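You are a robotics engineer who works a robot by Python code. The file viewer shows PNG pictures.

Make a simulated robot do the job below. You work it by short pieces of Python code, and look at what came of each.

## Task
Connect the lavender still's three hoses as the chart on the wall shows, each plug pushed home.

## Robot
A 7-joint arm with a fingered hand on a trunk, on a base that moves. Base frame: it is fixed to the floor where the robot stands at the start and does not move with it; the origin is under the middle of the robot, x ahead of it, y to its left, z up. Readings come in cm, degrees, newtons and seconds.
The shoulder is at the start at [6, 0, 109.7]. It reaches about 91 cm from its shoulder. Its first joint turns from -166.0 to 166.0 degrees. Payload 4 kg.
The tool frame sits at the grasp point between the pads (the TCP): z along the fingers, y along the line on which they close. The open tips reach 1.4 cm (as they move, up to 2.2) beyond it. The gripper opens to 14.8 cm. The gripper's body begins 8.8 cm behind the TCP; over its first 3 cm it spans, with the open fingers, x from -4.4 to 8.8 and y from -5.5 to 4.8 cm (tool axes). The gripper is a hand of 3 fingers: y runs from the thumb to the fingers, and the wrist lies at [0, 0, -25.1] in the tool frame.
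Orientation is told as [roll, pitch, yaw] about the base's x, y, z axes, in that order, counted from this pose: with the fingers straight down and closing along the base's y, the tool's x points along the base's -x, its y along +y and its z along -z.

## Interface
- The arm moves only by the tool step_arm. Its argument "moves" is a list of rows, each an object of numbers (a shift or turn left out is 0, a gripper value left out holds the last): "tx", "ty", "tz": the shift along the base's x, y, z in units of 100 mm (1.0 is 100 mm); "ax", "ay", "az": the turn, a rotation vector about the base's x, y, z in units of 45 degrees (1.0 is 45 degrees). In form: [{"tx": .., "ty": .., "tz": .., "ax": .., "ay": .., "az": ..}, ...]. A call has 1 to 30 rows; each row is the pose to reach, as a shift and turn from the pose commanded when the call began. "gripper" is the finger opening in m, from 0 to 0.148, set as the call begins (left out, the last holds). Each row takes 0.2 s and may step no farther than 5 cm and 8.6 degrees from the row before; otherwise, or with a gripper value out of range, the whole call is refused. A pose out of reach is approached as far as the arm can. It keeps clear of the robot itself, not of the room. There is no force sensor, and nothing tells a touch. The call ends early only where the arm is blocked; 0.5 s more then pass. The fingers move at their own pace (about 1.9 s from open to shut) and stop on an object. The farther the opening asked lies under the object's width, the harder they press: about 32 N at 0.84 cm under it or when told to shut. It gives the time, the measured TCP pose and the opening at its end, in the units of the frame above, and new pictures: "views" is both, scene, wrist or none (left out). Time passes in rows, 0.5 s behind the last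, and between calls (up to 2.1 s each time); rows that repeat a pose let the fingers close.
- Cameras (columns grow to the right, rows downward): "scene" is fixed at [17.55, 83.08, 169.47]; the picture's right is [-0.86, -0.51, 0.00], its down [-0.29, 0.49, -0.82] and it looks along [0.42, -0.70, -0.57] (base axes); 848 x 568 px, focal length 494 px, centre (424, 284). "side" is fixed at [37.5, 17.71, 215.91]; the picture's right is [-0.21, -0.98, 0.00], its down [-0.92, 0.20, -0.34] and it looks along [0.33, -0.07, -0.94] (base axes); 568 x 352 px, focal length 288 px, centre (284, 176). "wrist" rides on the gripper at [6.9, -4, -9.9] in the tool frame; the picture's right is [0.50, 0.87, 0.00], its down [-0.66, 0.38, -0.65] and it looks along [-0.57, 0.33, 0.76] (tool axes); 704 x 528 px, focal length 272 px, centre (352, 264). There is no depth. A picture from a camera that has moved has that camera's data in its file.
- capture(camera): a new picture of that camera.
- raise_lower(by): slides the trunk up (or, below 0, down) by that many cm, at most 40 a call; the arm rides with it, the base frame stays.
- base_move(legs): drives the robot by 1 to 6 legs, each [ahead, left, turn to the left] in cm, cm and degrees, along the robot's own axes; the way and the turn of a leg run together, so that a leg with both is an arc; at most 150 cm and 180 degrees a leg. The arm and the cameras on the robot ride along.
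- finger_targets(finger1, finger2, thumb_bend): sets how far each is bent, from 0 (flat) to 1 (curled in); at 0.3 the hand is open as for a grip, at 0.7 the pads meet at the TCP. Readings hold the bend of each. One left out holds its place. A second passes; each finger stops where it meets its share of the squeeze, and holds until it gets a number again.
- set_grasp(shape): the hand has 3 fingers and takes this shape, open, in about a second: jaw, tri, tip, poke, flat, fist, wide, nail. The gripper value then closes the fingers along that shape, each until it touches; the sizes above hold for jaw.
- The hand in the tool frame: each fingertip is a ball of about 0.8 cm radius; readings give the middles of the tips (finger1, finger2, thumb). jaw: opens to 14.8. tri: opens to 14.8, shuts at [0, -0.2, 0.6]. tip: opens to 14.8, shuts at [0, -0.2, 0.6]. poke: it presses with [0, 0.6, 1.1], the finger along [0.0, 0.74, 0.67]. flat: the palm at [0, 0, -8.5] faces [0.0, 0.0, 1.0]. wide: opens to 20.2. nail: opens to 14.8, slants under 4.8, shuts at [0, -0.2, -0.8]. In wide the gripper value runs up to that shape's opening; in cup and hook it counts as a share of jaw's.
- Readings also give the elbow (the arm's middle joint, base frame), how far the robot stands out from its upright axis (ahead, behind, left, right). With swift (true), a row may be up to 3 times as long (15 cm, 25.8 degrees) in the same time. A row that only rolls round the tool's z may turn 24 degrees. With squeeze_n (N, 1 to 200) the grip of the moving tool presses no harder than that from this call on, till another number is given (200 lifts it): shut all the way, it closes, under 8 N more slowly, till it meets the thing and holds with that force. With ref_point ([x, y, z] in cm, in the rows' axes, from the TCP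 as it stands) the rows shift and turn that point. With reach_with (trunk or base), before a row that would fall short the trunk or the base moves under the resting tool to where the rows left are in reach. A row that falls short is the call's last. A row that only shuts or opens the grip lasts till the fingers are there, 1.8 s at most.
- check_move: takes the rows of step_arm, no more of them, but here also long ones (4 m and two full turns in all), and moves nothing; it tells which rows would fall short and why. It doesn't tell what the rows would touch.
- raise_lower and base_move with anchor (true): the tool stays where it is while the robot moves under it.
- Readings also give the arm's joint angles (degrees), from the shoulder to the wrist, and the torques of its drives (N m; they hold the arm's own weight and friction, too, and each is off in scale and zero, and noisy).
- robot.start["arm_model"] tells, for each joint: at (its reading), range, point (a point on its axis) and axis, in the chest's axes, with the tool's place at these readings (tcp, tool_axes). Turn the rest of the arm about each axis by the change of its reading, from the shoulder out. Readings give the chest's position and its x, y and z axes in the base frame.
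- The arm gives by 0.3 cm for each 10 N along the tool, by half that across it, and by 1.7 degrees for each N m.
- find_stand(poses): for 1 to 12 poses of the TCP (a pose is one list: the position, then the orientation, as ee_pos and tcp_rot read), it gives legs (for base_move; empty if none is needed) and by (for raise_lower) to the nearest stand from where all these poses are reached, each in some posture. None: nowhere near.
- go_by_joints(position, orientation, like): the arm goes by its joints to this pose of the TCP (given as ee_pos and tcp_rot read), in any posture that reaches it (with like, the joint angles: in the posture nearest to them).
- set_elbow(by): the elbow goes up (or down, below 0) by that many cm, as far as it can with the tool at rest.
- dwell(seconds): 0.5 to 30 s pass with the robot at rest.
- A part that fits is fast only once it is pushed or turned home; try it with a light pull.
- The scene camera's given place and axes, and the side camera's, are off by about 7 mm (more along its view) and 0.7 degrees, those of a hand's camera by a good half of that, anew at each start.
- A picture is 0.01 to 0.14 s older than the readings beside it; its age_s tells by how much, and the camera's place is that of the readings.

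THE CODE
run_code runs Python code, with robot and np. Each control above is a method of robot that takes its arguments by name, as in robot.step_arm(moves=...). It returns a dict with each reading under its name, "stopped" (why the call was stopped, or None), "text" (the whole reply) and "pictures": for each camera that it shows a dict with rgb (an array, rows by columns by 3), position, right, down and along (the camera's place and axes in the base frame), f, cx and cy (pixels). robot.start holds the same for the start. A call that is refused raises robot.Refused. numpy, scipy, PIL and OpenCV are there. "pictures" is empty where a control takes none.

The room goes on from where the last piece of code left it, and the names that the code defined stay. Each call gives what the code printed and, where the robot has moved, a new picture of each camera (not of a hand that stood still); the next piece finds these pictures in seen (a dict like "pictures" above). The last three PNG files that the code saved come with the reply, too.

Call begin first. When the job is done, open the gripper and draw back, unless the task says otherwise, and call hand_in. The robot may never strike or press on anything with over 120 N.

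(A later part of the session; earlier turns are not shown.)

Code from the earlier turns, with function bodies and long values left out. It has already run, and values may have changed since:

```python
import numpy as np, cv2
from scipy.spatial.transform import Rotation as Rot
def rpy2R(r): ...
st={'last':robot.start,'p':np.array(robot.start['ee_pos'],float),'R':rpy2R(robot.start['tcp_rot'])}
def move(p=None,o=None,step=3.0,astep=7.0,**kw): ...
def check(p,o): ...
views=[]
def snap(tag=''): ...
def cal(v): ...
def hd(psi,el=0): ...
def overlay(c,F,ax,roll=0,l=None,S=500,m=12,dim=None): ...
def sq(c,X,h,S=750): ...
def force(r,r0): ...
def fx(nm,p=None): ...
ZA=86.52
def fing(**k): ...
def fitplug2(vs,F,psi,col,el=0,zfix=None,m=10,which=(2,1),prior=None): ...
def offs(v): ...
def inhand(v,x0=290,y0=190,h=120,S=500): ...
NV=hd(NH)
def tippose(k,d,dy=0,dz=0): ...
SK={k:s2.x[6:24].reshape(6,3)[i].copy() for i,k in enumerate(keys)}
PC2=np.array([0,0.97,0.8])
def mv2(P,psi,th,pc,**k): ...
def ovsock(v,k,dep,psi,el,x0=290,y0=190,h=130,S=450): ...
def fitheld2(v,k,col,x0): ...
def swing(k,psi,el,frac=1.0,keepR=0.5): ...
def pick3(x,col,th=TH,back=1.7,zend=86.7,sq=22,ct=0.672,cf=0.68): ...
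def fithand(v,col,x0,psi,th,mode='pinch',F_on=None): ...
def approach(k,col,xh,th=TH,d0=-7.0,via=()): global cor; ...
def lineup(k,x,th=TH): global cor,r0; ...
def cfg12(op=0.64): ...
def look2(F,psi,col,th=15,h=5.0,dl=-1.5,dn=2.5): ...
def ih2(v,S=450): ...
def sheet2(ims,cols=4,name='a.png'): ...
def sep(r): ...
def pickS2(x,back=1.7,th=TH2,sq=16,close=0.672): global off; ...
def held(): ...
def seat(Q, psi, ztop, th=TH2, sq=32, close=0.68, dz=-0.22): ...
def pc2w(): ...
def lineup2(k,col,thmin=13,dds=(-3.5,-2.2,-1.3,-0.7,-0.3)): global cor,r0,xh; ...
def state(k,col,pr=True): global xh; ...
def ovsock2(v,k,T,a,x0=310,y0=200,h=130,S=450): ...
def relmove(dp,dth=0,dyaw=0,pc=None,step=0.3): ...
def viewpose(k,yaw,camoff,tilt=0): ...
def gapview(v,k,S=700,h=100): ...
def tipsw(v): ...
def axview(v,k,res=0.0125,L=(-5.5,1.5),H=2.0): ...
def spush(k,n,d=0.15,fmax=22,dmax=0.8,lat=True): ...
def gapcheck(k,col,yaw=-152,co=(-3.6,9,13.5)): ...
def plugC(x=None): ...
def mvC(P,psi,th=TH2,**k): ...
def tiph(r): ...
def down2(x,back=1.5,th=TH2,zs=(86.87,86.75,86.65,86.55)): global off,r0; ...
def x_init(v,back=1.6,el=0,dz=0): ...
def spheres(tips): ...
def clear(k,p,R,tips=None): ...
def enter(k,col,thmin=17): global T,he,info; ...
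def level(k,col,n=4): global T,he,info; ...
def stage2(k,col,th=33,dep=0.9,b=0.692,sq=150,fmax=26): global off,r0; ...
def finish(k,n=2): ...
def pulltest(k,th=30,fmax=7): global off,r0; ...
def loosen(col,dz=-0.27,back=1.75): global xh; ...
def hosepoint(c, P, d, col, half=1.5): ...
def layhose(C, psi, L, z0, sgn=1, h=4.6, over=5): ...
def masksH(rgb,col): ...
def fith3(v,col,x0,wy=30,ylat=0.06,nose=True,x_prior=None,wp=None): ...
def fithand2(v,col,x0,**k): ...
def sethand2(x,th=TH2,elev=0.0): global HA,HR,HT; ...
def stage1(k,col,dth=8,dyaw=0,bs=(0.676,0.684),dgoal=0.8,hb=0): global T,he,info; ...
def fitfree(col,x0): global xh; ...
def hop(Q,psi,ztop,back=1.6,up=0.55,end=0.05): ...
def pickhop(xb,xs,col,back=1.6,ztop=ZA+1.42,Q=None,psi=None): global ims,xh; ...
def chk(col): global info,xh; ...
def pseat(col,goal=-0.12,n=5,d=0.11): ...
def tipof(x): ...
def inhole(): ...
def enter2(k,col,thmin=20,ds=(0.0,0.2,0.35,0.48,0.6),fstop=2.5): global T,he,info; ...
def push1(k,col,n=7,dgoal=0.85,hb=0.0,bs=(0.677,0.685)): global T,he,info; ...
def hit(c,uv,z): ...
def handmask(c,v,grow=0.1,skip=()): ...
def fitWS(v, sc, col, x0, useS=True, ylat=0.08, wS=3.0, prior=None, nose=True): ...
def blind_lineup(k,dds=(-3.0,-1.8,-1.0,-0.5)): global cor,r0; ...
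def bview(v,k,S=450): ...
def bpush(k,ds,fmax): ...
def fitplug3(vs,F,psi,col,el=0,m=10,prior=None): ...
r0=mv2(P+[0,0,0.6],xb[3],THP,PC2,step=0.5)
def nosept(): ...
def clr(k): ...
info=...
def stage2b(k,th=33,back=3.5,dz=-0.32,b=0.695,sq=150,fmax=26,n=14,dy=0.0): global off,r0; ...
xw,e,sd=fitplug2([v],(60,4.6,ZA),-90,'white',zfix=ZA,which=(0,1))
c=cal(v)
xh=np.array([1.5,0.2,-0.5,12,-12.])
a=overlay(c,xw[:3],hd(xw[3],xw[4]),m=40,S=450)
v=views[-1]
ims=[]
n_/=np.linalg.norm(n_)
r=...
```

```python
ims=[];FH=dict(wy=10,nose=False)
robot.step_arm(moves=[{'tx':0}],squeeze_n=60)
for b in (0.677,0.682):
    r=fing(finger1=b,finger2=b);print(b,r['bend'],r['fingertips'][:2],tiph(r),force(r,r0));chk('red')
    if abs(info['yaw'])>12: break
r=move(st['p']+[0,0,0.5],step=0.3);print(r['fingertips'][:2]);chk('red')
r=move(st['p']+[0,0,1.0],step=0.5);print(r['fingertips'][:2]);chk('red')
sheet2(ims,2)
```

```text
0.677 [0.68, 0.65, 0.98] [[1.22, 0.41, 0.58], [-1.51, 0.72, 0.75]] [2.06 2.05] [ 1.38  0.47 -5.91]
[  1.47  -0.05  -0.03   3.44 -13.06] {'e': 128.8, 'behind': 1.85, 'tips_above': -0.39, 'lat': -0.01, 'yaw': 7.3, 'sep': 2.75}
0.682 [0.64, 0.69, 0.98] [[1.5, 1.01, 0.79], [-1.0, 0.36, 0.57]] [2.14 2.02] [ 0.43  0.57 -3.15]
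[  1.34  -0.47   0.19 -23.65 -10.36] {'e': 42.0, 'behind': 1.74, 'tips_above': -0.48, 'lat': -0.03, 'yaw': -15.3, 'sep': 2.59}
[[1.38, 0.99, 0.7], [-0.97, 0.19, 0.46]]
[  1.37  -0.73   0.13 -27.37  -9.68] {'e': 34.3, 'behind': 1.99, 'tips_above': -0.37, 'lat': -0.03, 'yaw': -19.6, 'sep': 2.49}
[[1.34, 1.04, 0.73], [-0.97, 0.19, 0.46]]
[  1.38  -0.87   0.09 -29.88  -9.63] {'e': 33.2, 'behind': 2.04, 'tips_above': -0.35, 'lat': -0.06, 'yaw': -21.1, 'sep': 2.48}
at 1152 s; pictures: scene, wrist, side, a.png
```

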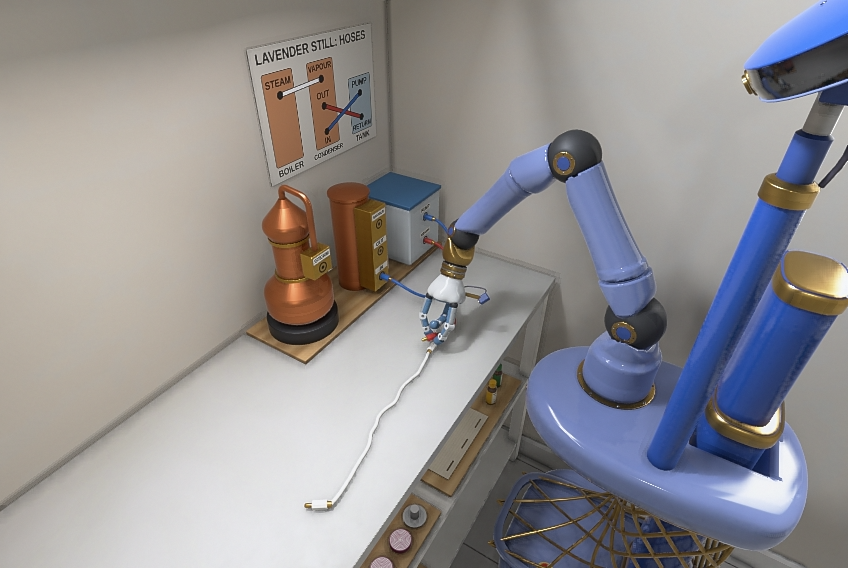

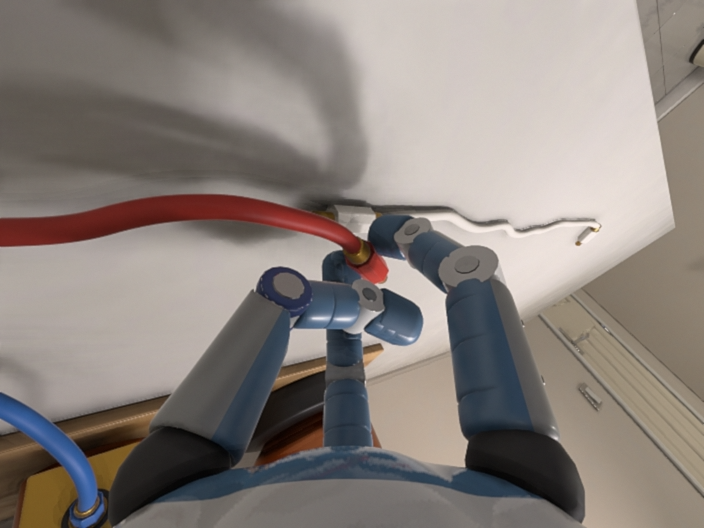

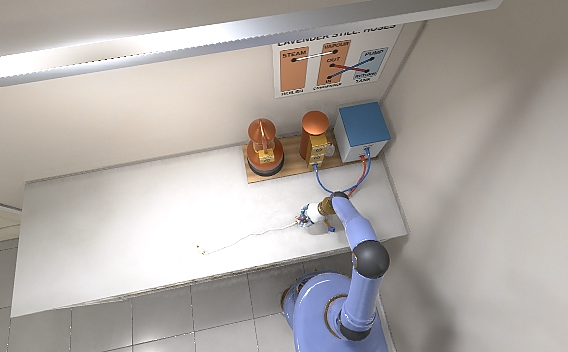

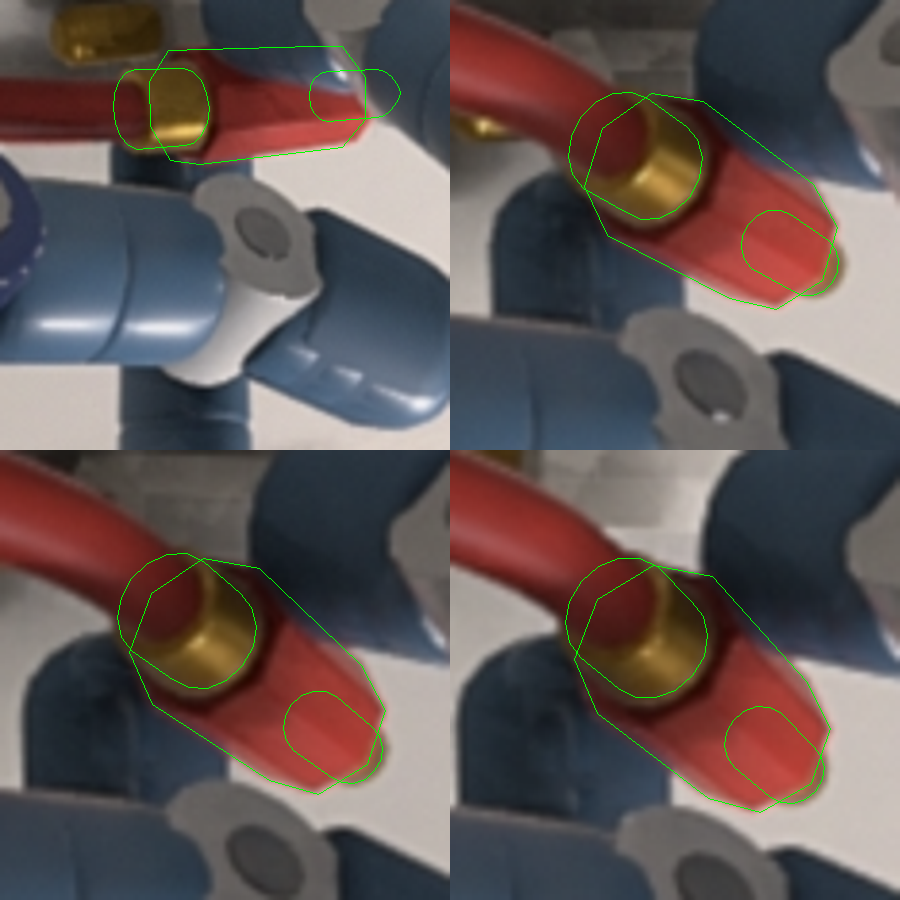

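```python
dtip=np.zeros(3);cor=np.zeros(3)
for yawh in (-30,-24):
    x_=xh.copy();x_[3]=yawh
    sethand2(x_,elev=0)
    p,R=tippose('OUT',0.9);S=spheres(st['last']['fingertips']);W=p+S[:,:3]@R.T;d=(SK['OUT']-W)@NV-S[:,3]
    print(yawh,Rot.from_matrix(R@rpy2R((0,0,0)).T).as_euler('xyz',degrees=True),p);print(np.c_[d,W-SK['OUT'],S[:,3]].round(2))
    print('wrist',p+R@[0,0,-25.1]-SK['OUT'])
print(check(p,R))
```

```text
-30 [ 27.64  -2.55 -61.23] [ 79.68  -6.91 100.46]
[[  1.76  -2.72   1.4   -0.28   0.98]
 [  2.27  -3.28   2.55   1.     1.05]
 [  3.49  -4.6    2.98   3.67   1.15]
 [  5.73  -6.91   1.46   8.12   1.2 ]
 [  2.88  -3.94   2.77   2.34   1.1 ]
 [  4.61  -5.75   2.22   5.9    1.17]
 [  1.19  -2.18  -1.16  -0.56   0.98]
 [  0.46  -1.54  -2.1    0.84   1.05]
 [  0.4   -1.6   -3.28   3.78   1.15]
 [  2.65  -3.91  -4.     8.39   1.2 ]
 [  0.43  -1.57  -2.69   2.31   1.1 ]
 [  1.53  -2.75  -3.64   6.09   1.17]
 [  1.53  -2.53   0.16   3.91   1.  ]
 [  2.62  -7.56  -2.41   9.01   4.9 ]
 [ 12.3  -14.17   2.17   6.7    1.9 ]]
wrist [-13.85  -5.21  22.11]
-24 [ 27.64  -2.02 -67.14] [ 79.64  -6.63 100.47]
[[  1.61  -2.57   1.62  -0.26   0.98]
 [  1.99  -3.     2.82   1.03   1.05]
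 [  3.15  -4.26   3.35   3.72   1.15]
 [  5.52  -6.7    2.04   8.16   1.2 ]
 [  2.57  -3.63   3.09   2.37   1.1 ]
 [  4.34  -5.48   2.7    5.94   1.17]
 [  1.3   -2.29  -0.97  -0.57   0.98]
 [  0.67  -1.75  -1.99   0.83   1.05]
 [  0.72  -1.91  -3.19   3.76   1.15]
 [  3.02  -4.27  -3.7    8.38   1.2 ]
 [  0.69  -1.83  -2.59   2.3    1.1 ]
 [  1.87  -3.09  -3.44   6.07   1.17]
 [  1.49  -2.49   0.33   3.92   1.  ]
 [  2.81  -7.73  -1.75   9.03   4.9 ]
 [ 12.   -13.85   3.51   6.78   1.9 ]]
wrist [-14.24  -3.99  22.13]
every row is in reach
fingertips at the last pose, as now bent (base frame): [[80.3, -6.6, 100.7], [81.2, -7.5, 100.3], [80.4, -6.0, 104.6]]
at 1154 s; pictures: scene, wrist, side
```

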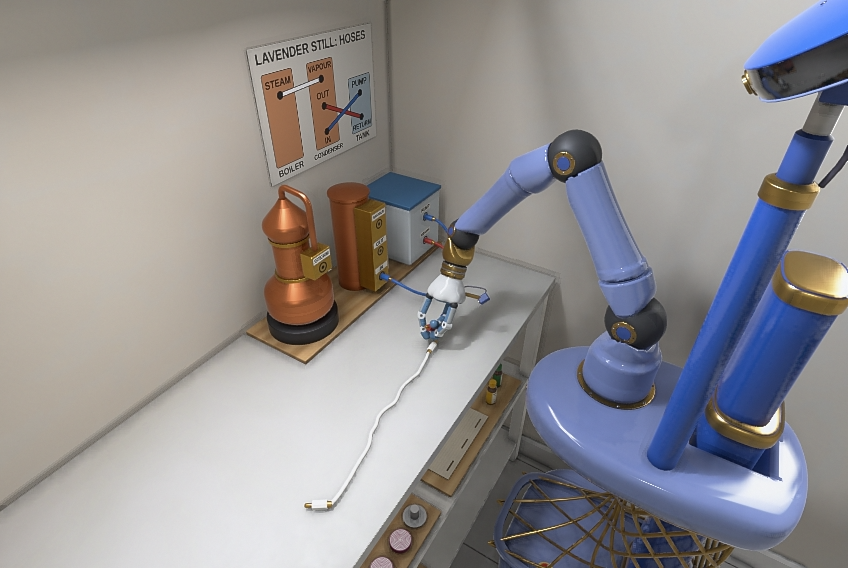

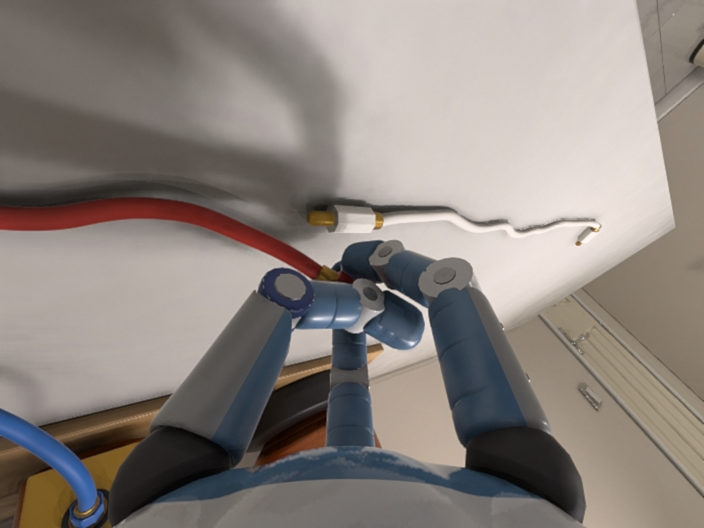

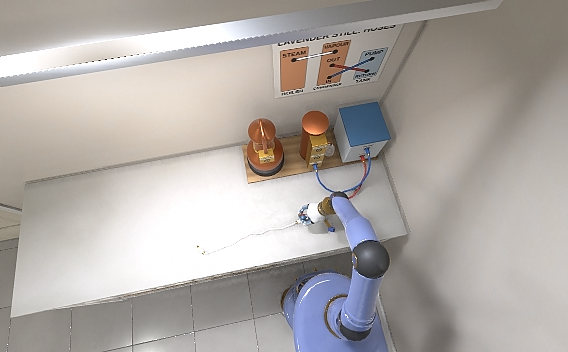

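```python
r=robot.dwell(seconds=0.5);st['last']=r;print(r['bend'],r['fingertips'],tiph(r))
v=snap();print(tipsw(v))
xw,e,sd=fitplug2([v],xw[:3],xw[3],'white',zfix=ZA,which=(0,1));print(xw,e)
sheet2([inhand(v,290,200,140,600),sq(fx('scene'),np.array([60,6,90.]),18,600)],2)
```

```text
[0.74, 0.65, 1.0] [[-0.27, 0.62, 0.01], [-1.47, 0.84, 0.66], [-0.04, 2.62, -3.15]] [4.23 3.75]
[[60.32  4.64 90.01]
 [61.53  5.1  89.54]]
[ 60.3    4.63  86.52 -84.33  -0.26] 10.350884630949235
at 1154 s; pictures: scene, wrist, side, a.png
```

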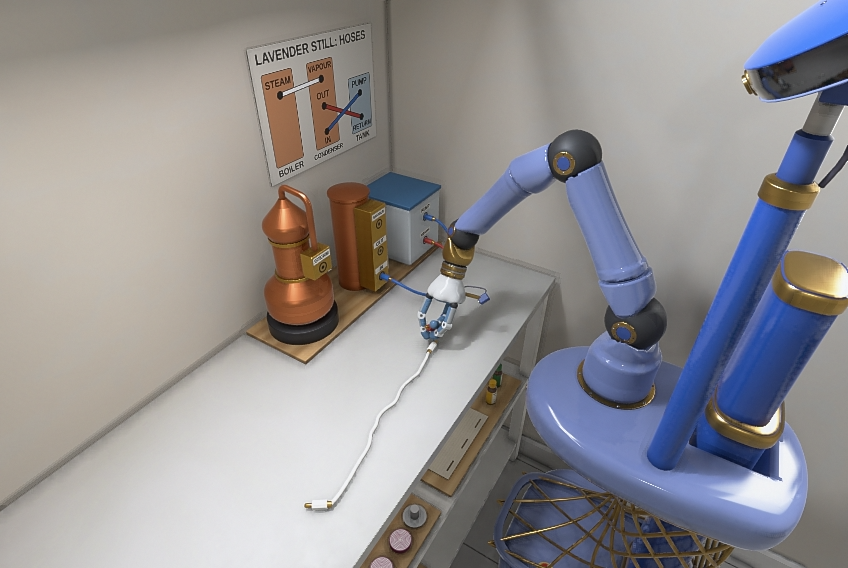

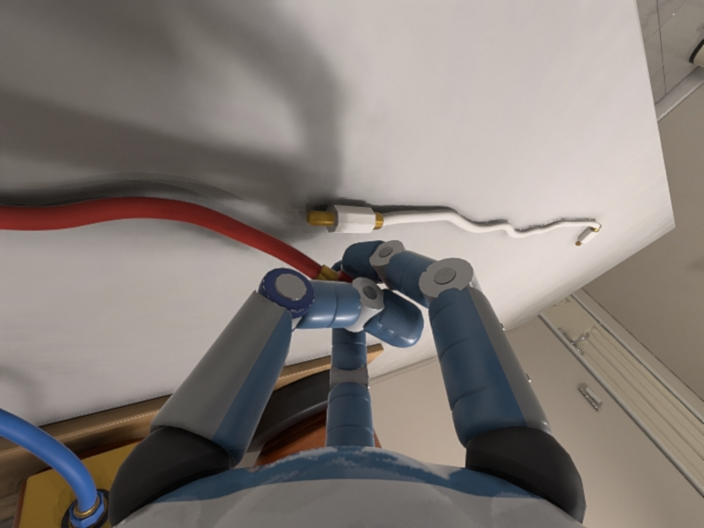

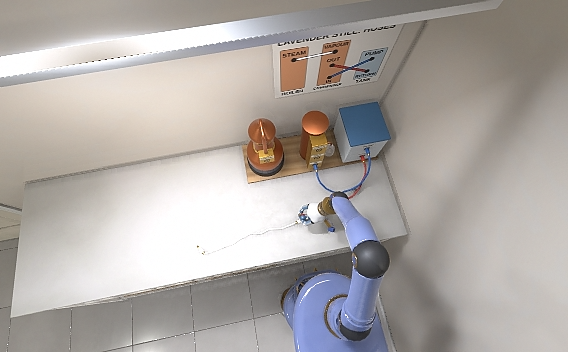

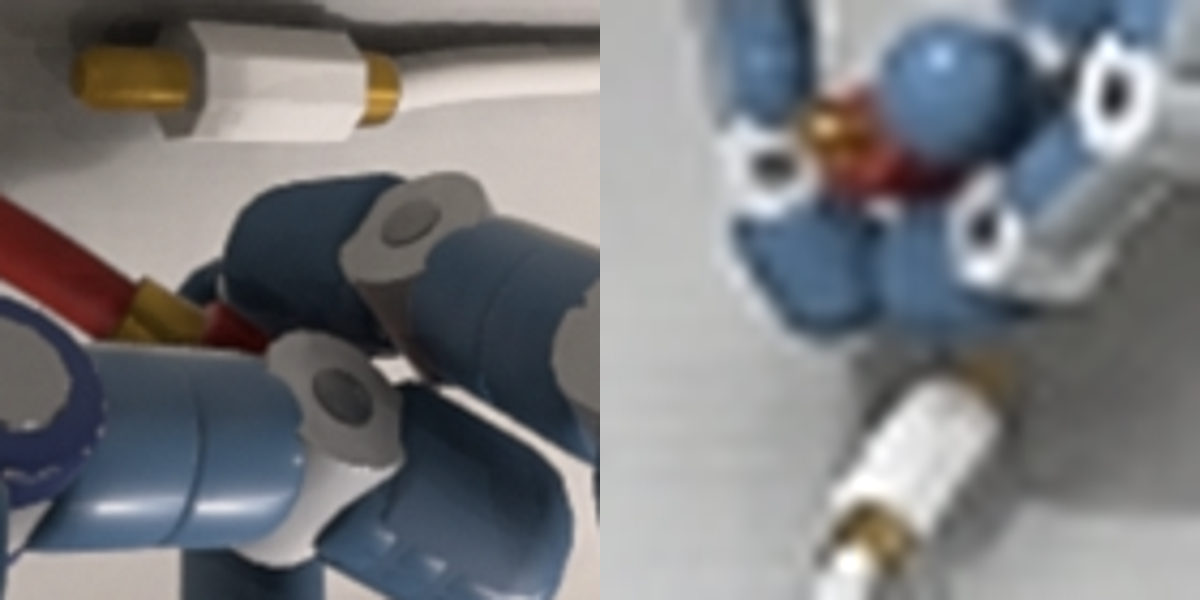

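```python
ims=[]
Q=xw[:3]-1.325*hd(xw[3]);psi=xw[3]+180
off=offs(views[-1])
P=np.array([Q[0],Q[1],0])-0.25*hd(psi);z0=(st['p']+off+st['R']@PC2)[2];print(z0,Q,psi)
r=mv2((P[0],P[1],z0),psi,28,PC2,step=0.4,astep=3);r0=r
r=mv2((P[0],P[1],z0-0.85),psi,28,PC2,step=0.3,astep=3);print(tiph(r),force(r,r0))
robot.step_arm(moves=[{'tx':0}],squeeze_n=12)
def peek():
    v=snap();ims.append(inhand(v,290,200,140,350));ims.append(sq(fx('scene'),np.array([60,6,89.]),18,350))
peek()
for b1,b2 in ((0.69,0.66),(0.668,0.66),(0.658,0.655)):
    r=fing(finger1=b1,finger2=b2);print(r['bend'],r['fingertips'][:2],tiph(r));peek()
sheet2(ims,4)
```

```text
89.48257334499553 [60.17  5.95 86.52] 95.67405749719312
[3.43 2.96] [-0.2  -0.17  0.68]
[0.69, 0.66, 0.98] [[0.84, 0.38, 0.58], [-1.44, 0.62, 0.61]] [2.83 2.91]
[0.66, 0.66, 0.97] [[1.26, 0.86, 0.64], [-1.44, 0.62, 0.61]] [3.   2.91]
[0.65, 0.65, 0.96] [[1.44, 0.91, 0.65], [-1.56, 0.79, 0.56]] [3.01 3.03]
at 1161 s; pictures: scene, wrist, side, a.png
```

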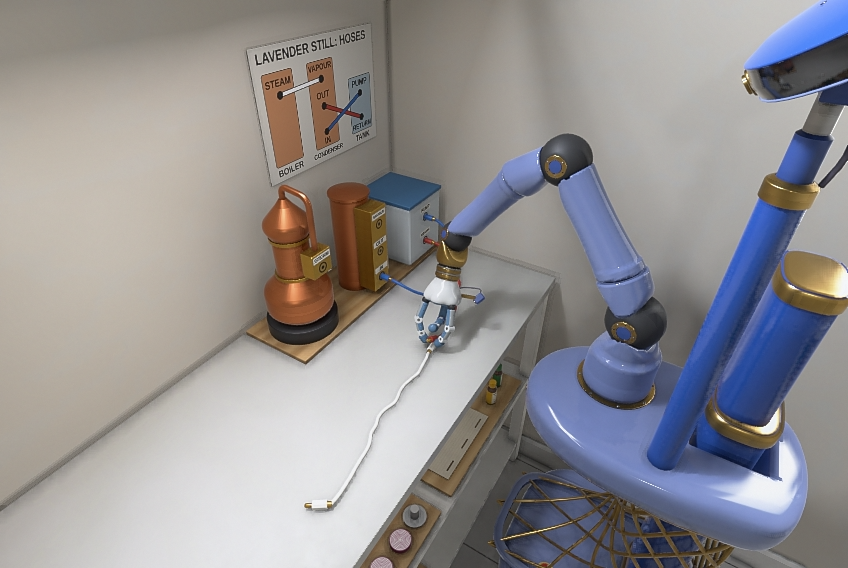

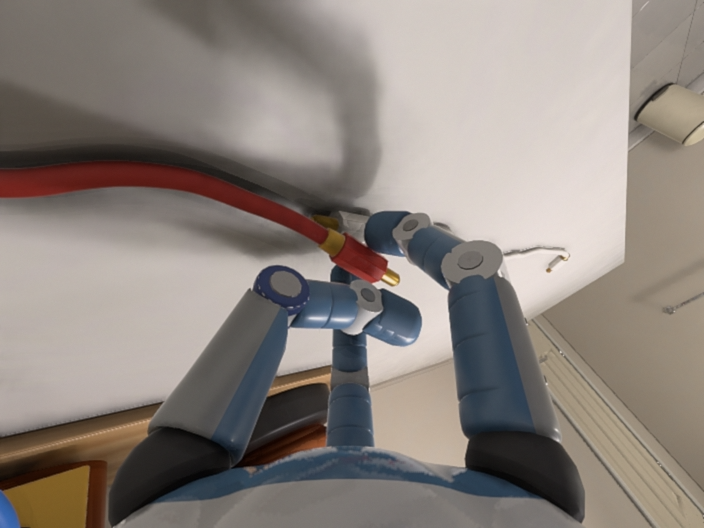

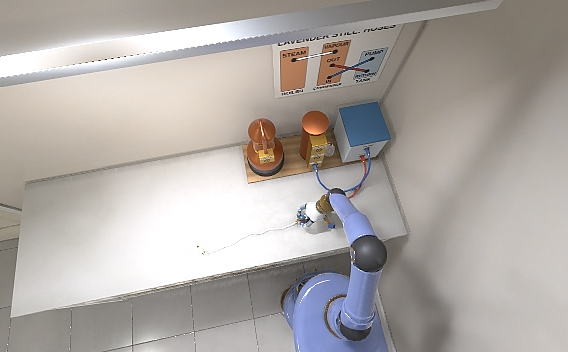

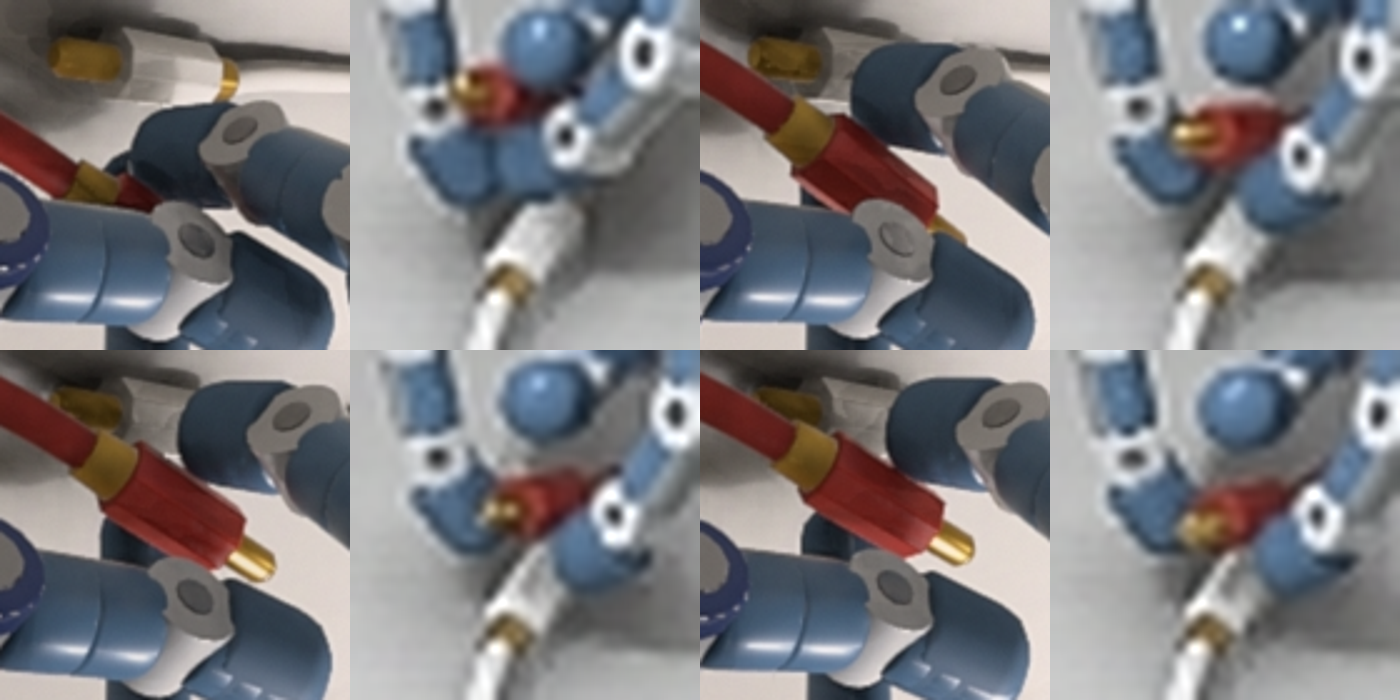

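```python
ims=[]
r=move(st['p']-[0,0,0.35],step=0.3);print(tiph(r),force(r,r0));peek()
r=move(st['p']-[0,0,0.3],step=0.3);print(tiph(r),force(r,r0));peek()
r=fing(finger1=0.648,finger2=0.648);print(r['bend'],r['fingertips'][:2],tiph(r));peek()
FH=dict(wy=30,nose=True,ylat=0.1);xh=np.array([1.2,0,0.4,-5,0.]);chk('red');ims[-1]=cv2.resize(ims[-1],(350,350))
sheet2(ims,4)
```

```text
[2.54 2.56] [ 0.18  0.19 -0.43]
[2.25 2.27] [ 0.08  0.08 -0.37]
[0.64, 0.64, 0.97] [[1.68, 1.01, 0.54], [-1.63, 0.87, 0.72]] [2.4  2.17]
[  0.91  -0.14   0.65 -10.24   3.53] {'e': 60.6, 'behind': 1.04, 'tips_above': -0.44, 'lat': 0.01, 'yaw': -1.3, 'sep': 3.32}
at 1164 s; pictures: scene, wrist, side, a.png
```

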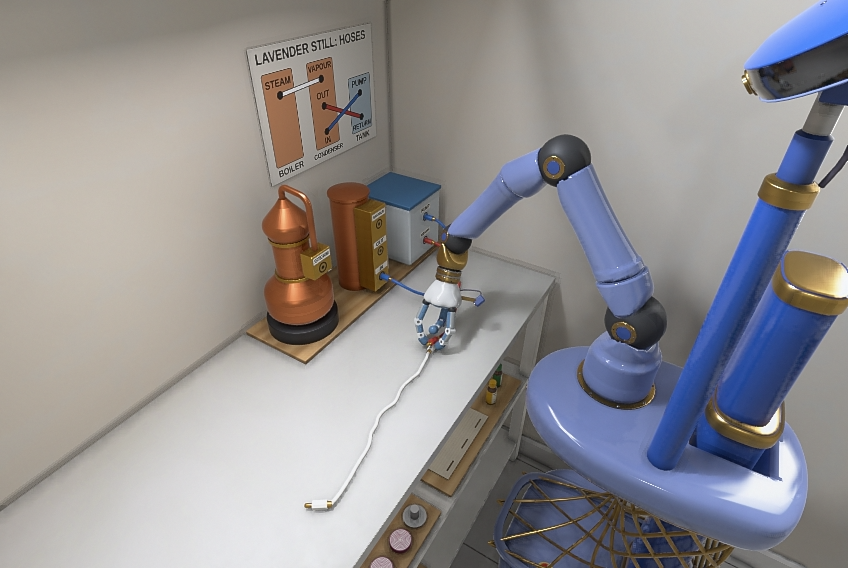

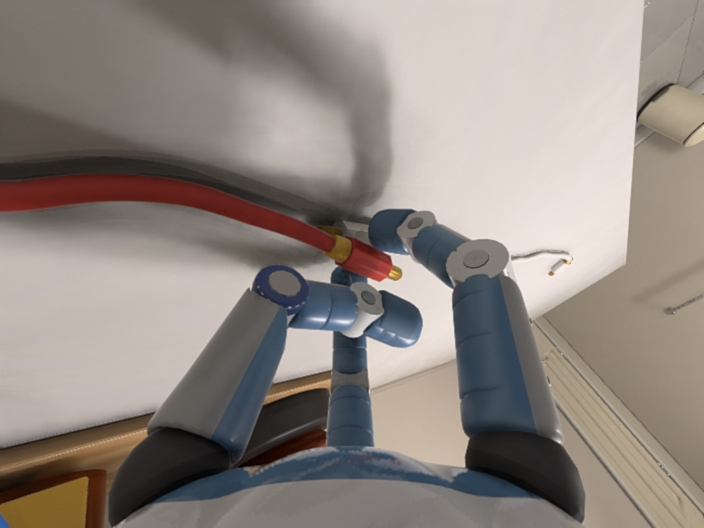

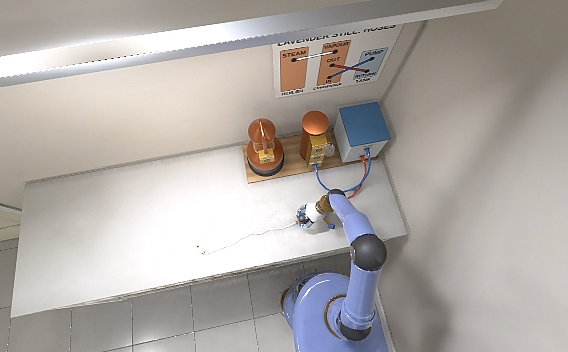

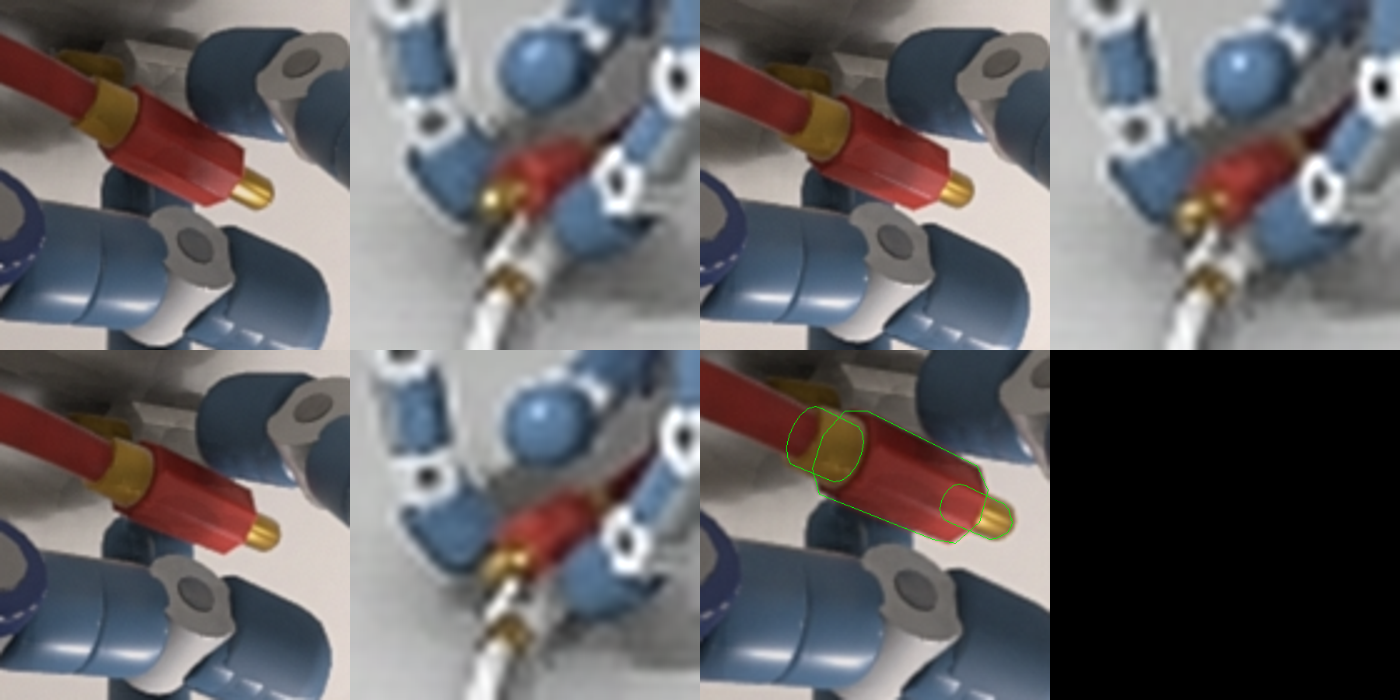

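```python
ims=[]
def nh_():
    n=st['R'][:,1].copy();n[2]=0;return n/np.linalg.norm(n)
r=move(st['p']-nh_()*0.15+[0,0,0.1],step=0.3)
robot.step_arm(moves=[{'tx':0}],squeeze_n=14)
r=fing(finger1=0.665,finger2=0.665);print(r['bend'],r['fingertips'][:2],tiph(r));chk('red')
r=move(st['p']+nh_()*0.3+[0,0,0.25],step=0.3);r=move(st['p']+nh_()*0.6,step=0.3);r=move(st['p']-[0,0,0.25],step=0.3);print(tiph(r),force(r,r0));chk('red')
r=fing(finger1=0.648,finger2=0.648);print(r['bend'],r['fingertips'][:2],tiph(r));xh[3]*=0.5;xh[4]=-8;chk('red')
sheet2(ims+[sq(fx('scene'),np.array([60,6,88.]),16,450)],2)
```

```text
[0.67, 0.66, 0.95] [[1.34, 0.66, 0.59], [-1.43, 0.81, 0.5]] [2.29 2.44]
[ 0.78 -0.19  0.75 -7.24  3.59] {'e': 122.0, 'behind': 1.13, 'tips_above': -0.51, 'lat': -0.0, 'yaw': 2.4, 'sep': 2.78}
[2.18 2.21] [-0.42  0.13 -0.37]
[ 0.89 -0.23  0.66 -7.35  0.78] {'e': 80.3, 'behind': 1.02, 'tips_above': -0.62, 'lat': -0.04, 'yaw': 5.1, 'sep': 2.68}
[0.64, 0.64, 0.95] [[1.59, 1.03, 0.64], [-1.66, 0.91, 0.64]] [2.35 2.29]
[ 0.98 -0.16  0.51 -7.6   1.41] {'e': 37.6, 'behind': 1.05, 'tips_above': -0.33, 'lat': 0.02, 'yaw': -2.0, 'sep': 3.25}
at 1169 s; pictures: scene, wrist, side, a.png
```

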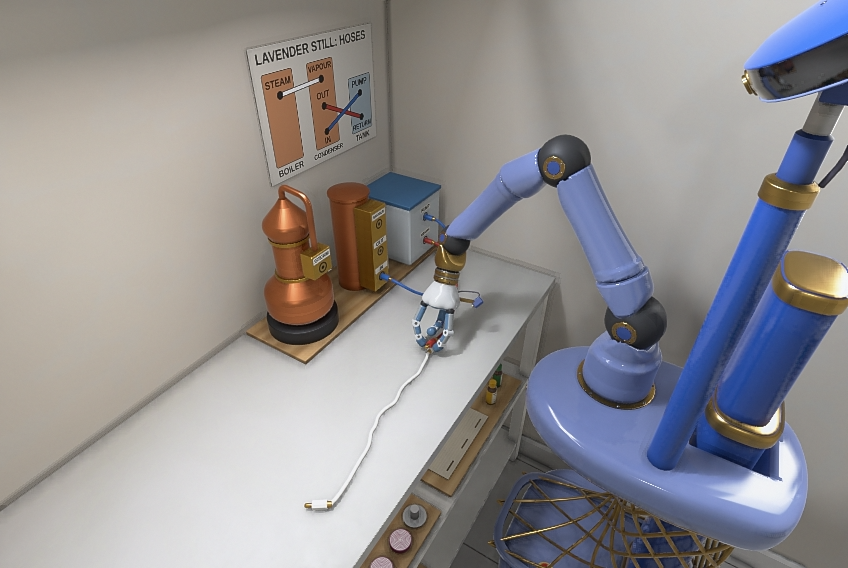

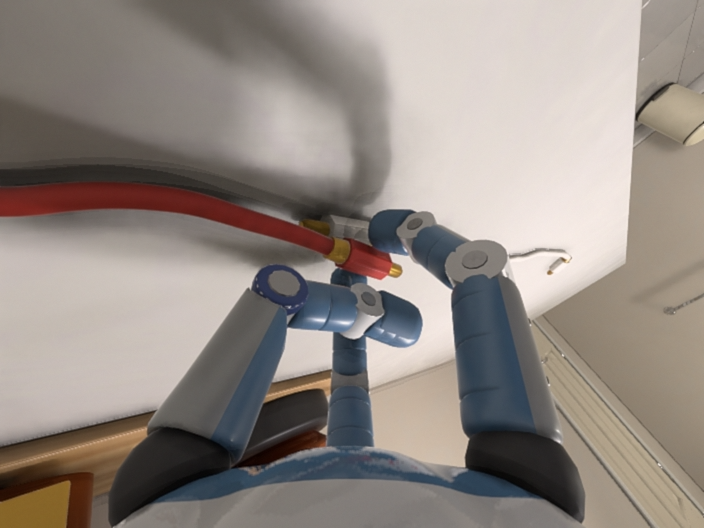

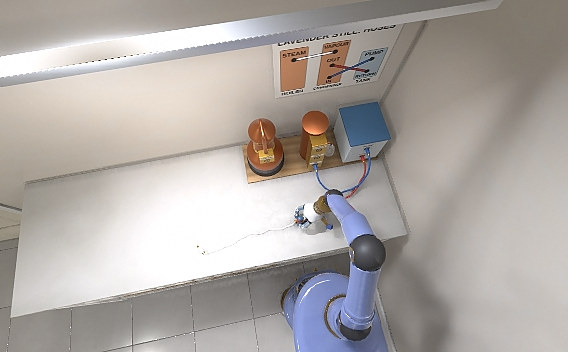

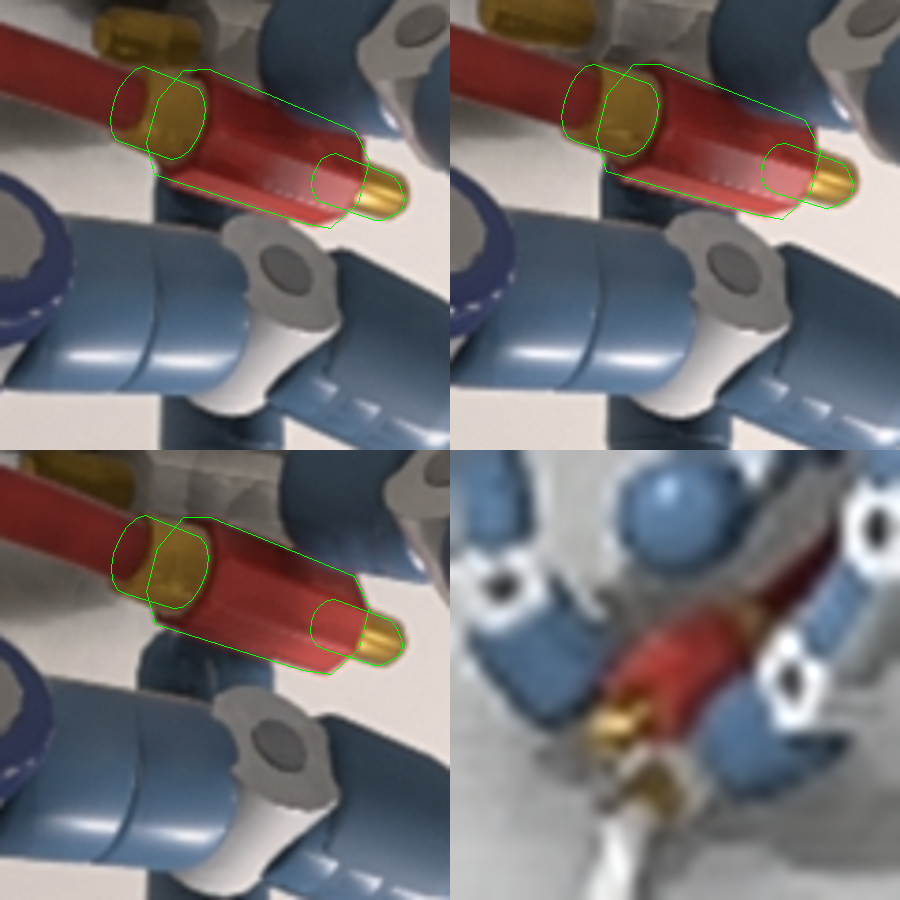

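```python
ims=[]
def zax(): return round(float(xh[2]-(xh[0]+0.3)*np.tan(np.radians(xh[4]))),2)
def hpsi(): return np.degrees(np.arctan2(st['R'][1,0],st['R'][0,0]))-90
print(hpsi())
Pn=st['p']+off+st['R']@PC2;psi=hpsi()-7;a_=hd(psi,10)
r=mv2(Pn-a_*0.68+[0,0,0.08],psi,34,PC2,step=0.3,astep=2);print(tiph(r),force(r,r0))
xh[0]+=0.68;xh[3]+=7;xh[4]-=6;xh[1]=0;xh[2]-=0.2;chk('red');print(zax())
sheet2(ims+[sq(fx('scene'),np.array([60,6,88.]),16,450)],2)
```

```text
-264.32594250280687
[2.46 2.4 ] [ 0.05  0.34 -1.06]
[  1.61  -0.07   0.13  -1.55 -10.35] {'e': 59.4, 'behind': 1.63, 'tips_above': -0.27, 'lat': 0.01, 'yaw': -2.0, 'sep': 3.25}
0.48
at 1171 s; pictures: scene, wrist, side, a.png
```

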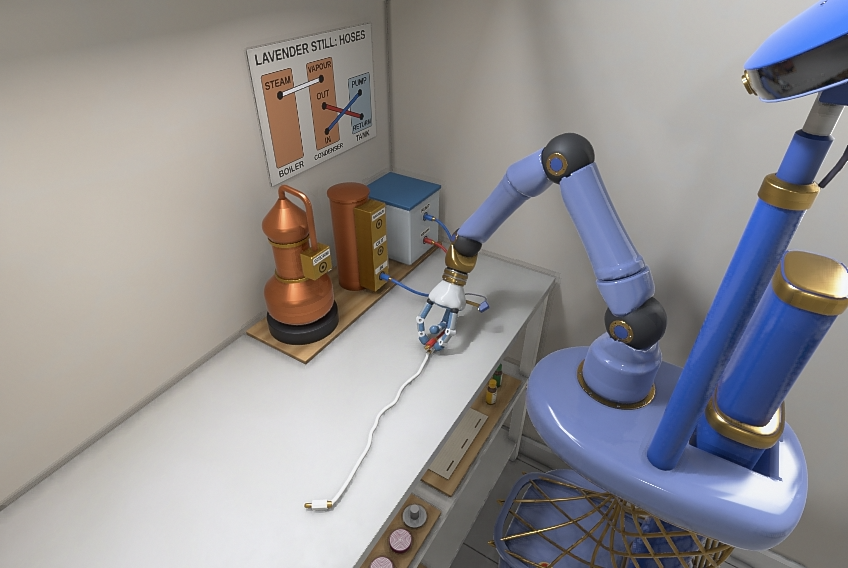

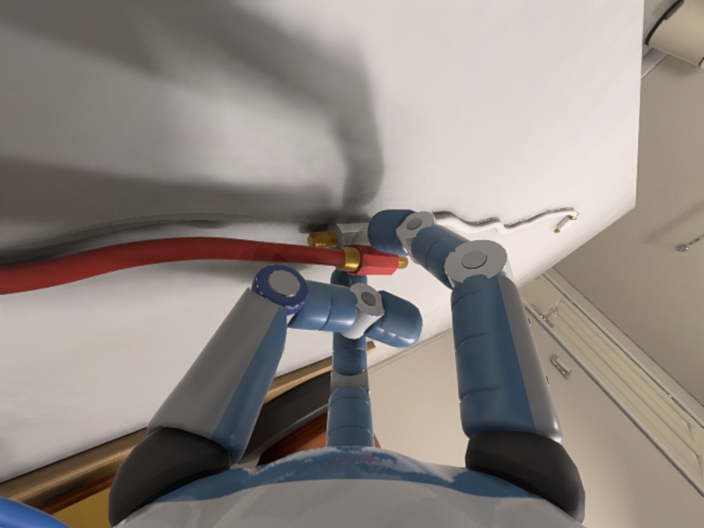

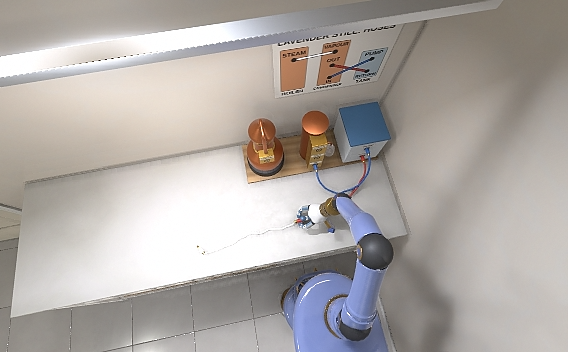

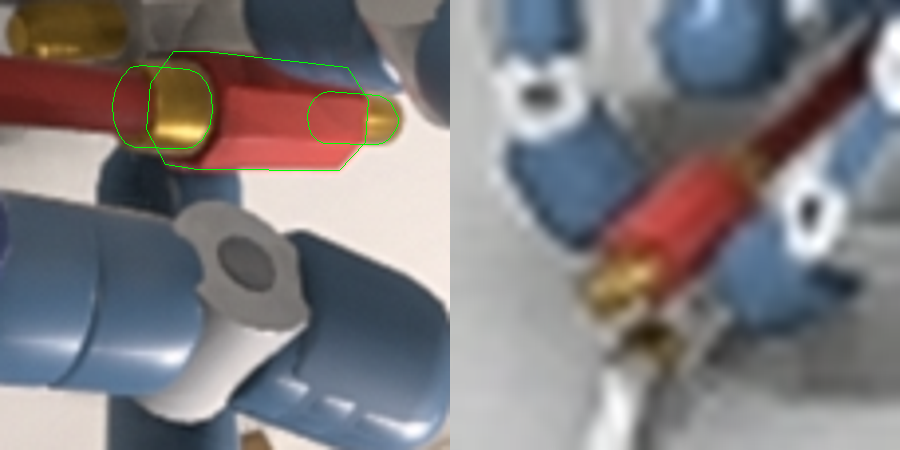

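```python
ims=[]
r=move(st['p']+[0,0,0.09],step=0.3)
robot.step_arm(moves=[{'tx':0}],squeeze_n=24)
for b in (0.657,0.664,0.669):
    r=fing(finger1=b,finger2=b);print(b,r['bend'],r['fingertips'][:2],tiph(r),force(r,r0));chk('red');print('zax',zax())
sheet2(ims,3)
```

```text
0.657 [0.65, 0.65, 0.97] [[1.48, 0.89, 0.56], [-1.54, 0.83, 0.62]] [2.54 2.46] [-0.11  0.27 -0.71]
[ 1.6  -0.09  0.06 -2.67 -8.75] {'e': 77.7, 'behind': 1.77, 'tips_above': -0.16, 'lat': 0.03, 'yaw': -0.7, 'sep': 3.02}
zax 0.35
0.664 [0.66, 0.66, 0.97] [[1.31, 0.68, 0.66], [-1.43, 0.72, 0.7]] [2.37 2.36] [ 0.18  0.3  -2.6 ]
[  1.25  -0.05  -0.29  -0.85 -19.7 ] {'e': 85.7, 'behind': 1.56, 'tips_above': -0.21, 'lat': 0.03, 'yaw': 1.1, 'sep': 2.74}
zax 0.27
0.669 [0.65, 0.66, 0.96] [[1.36, 0.87, 0.67], [-1.41, 0.8, 0.51]] [2.43 2.53] [-0.47  0.25 -0.59]
[ 1.64 -0.12 -0.01 -3.97 -9.74] {'e': 86.3, 'behind': 1.84, 'tips_above': -0.15, 'lat': 0.03, 'yaw': -2.4, 'sep': 2.78}
zax 0.33
at 1176 s; pictures: scene, wrist, side, a.png
```

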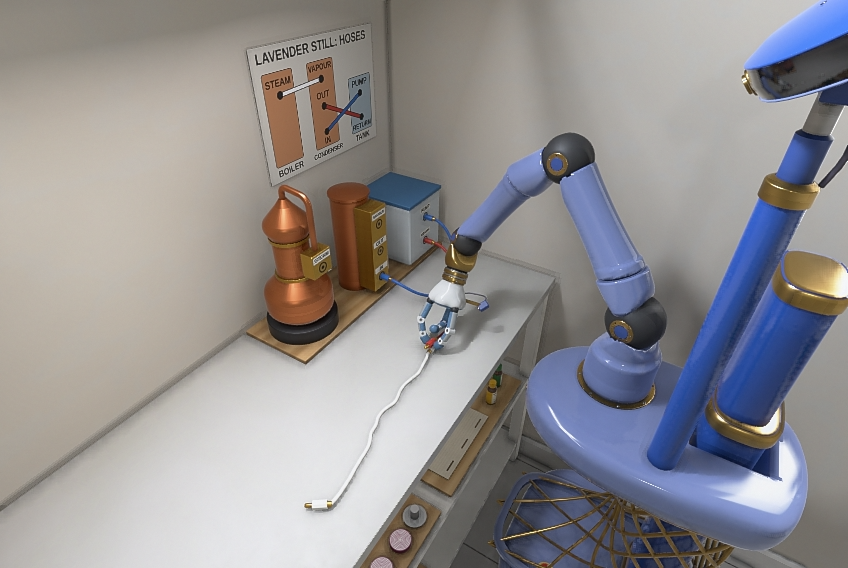

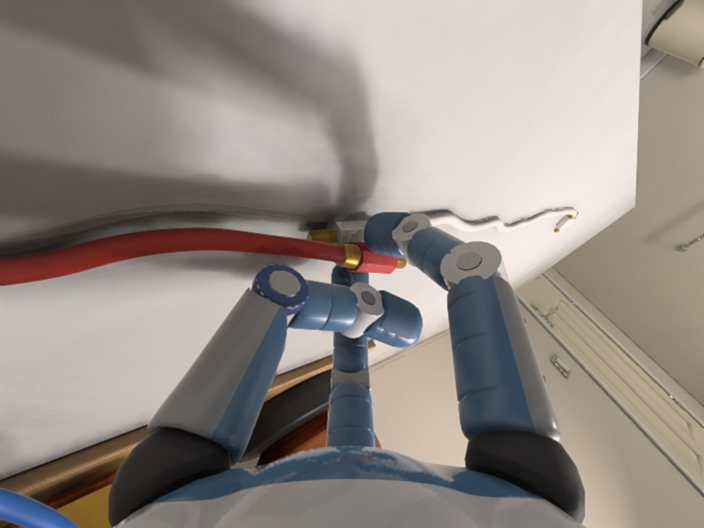

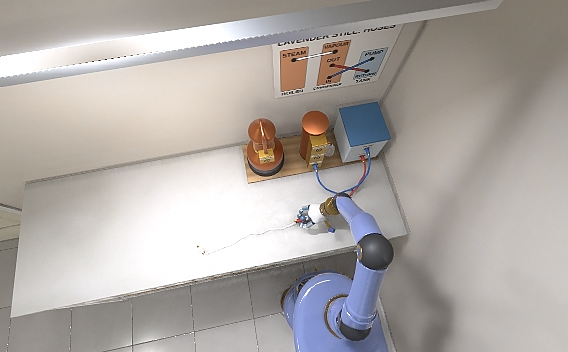

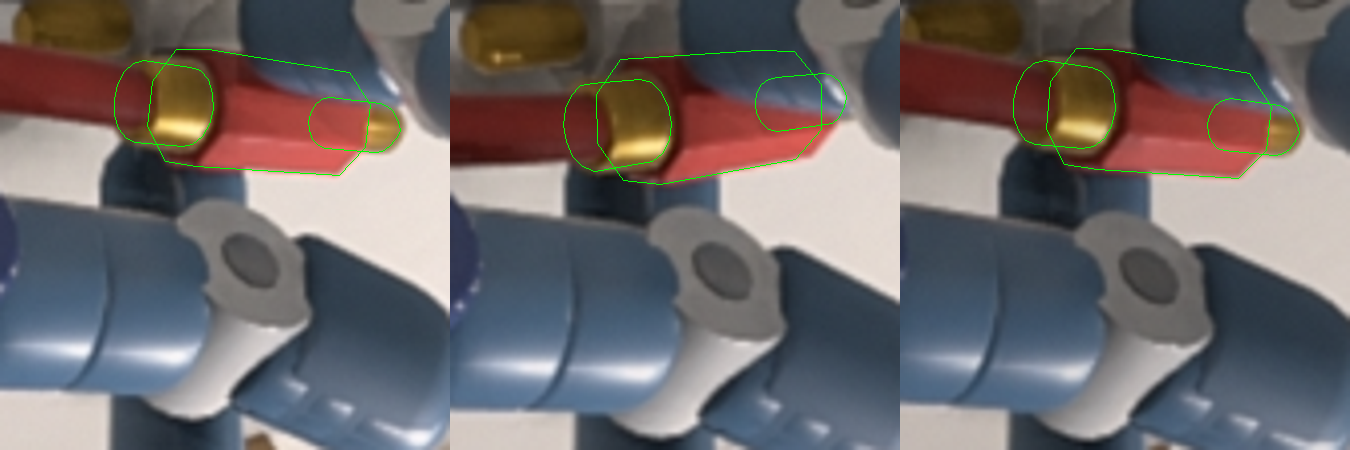

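```python
ims=[]
robot.step_arm(moves=[{'tx':0}],squeeze_n=60)
for b in (0.677,):
    r=fing(finger1=b,finger2=b);print(b,r['bend'],r['fingertips'][:2],tiph(r),force(r,r0));chk('red');print('zax',zax())
r=robot.dwell(seconds=1.5);st['last']=r;print(r['bend'],r['fingertips'][:2],tiph(r),force(r,r0));chk('red');print('zax',zax())
sheet2(ims,3)
```

```text
0.677 [0.65, 0.66, 0.97] [[1.5, 0.89, 0.83], [-1.14, 0.72, 0.77]] [2.33 2.29] [-0.56  0.45 -0.99]
[  1.35   0.    -0.19  -7.07 -17.91] {'e': 107.5, 'behind': 1.49, 'tips_above': -0.32, 'lat': -0.0, 'yaw': -3.9, 'sep': 2.65}
zax 0.34
[0.65, 0.66, 0.97] [[1.5, 0.89, 0.83], [-1.14, 0.72, 0.77]] [2.33 2.29] [-0.45  0.63 -1.69]
[  1.33  -0.    -0.19  -7.52 -18.1 ] {'e': 101.3, 'behind': 1.47, 'tips_above': -0.32, 'lat': 0.0, 'yaw': -3.9, 'sep': 2.65}
zax 0.35
at 1179 s; pictures: scene, wrist, side, a.png
```

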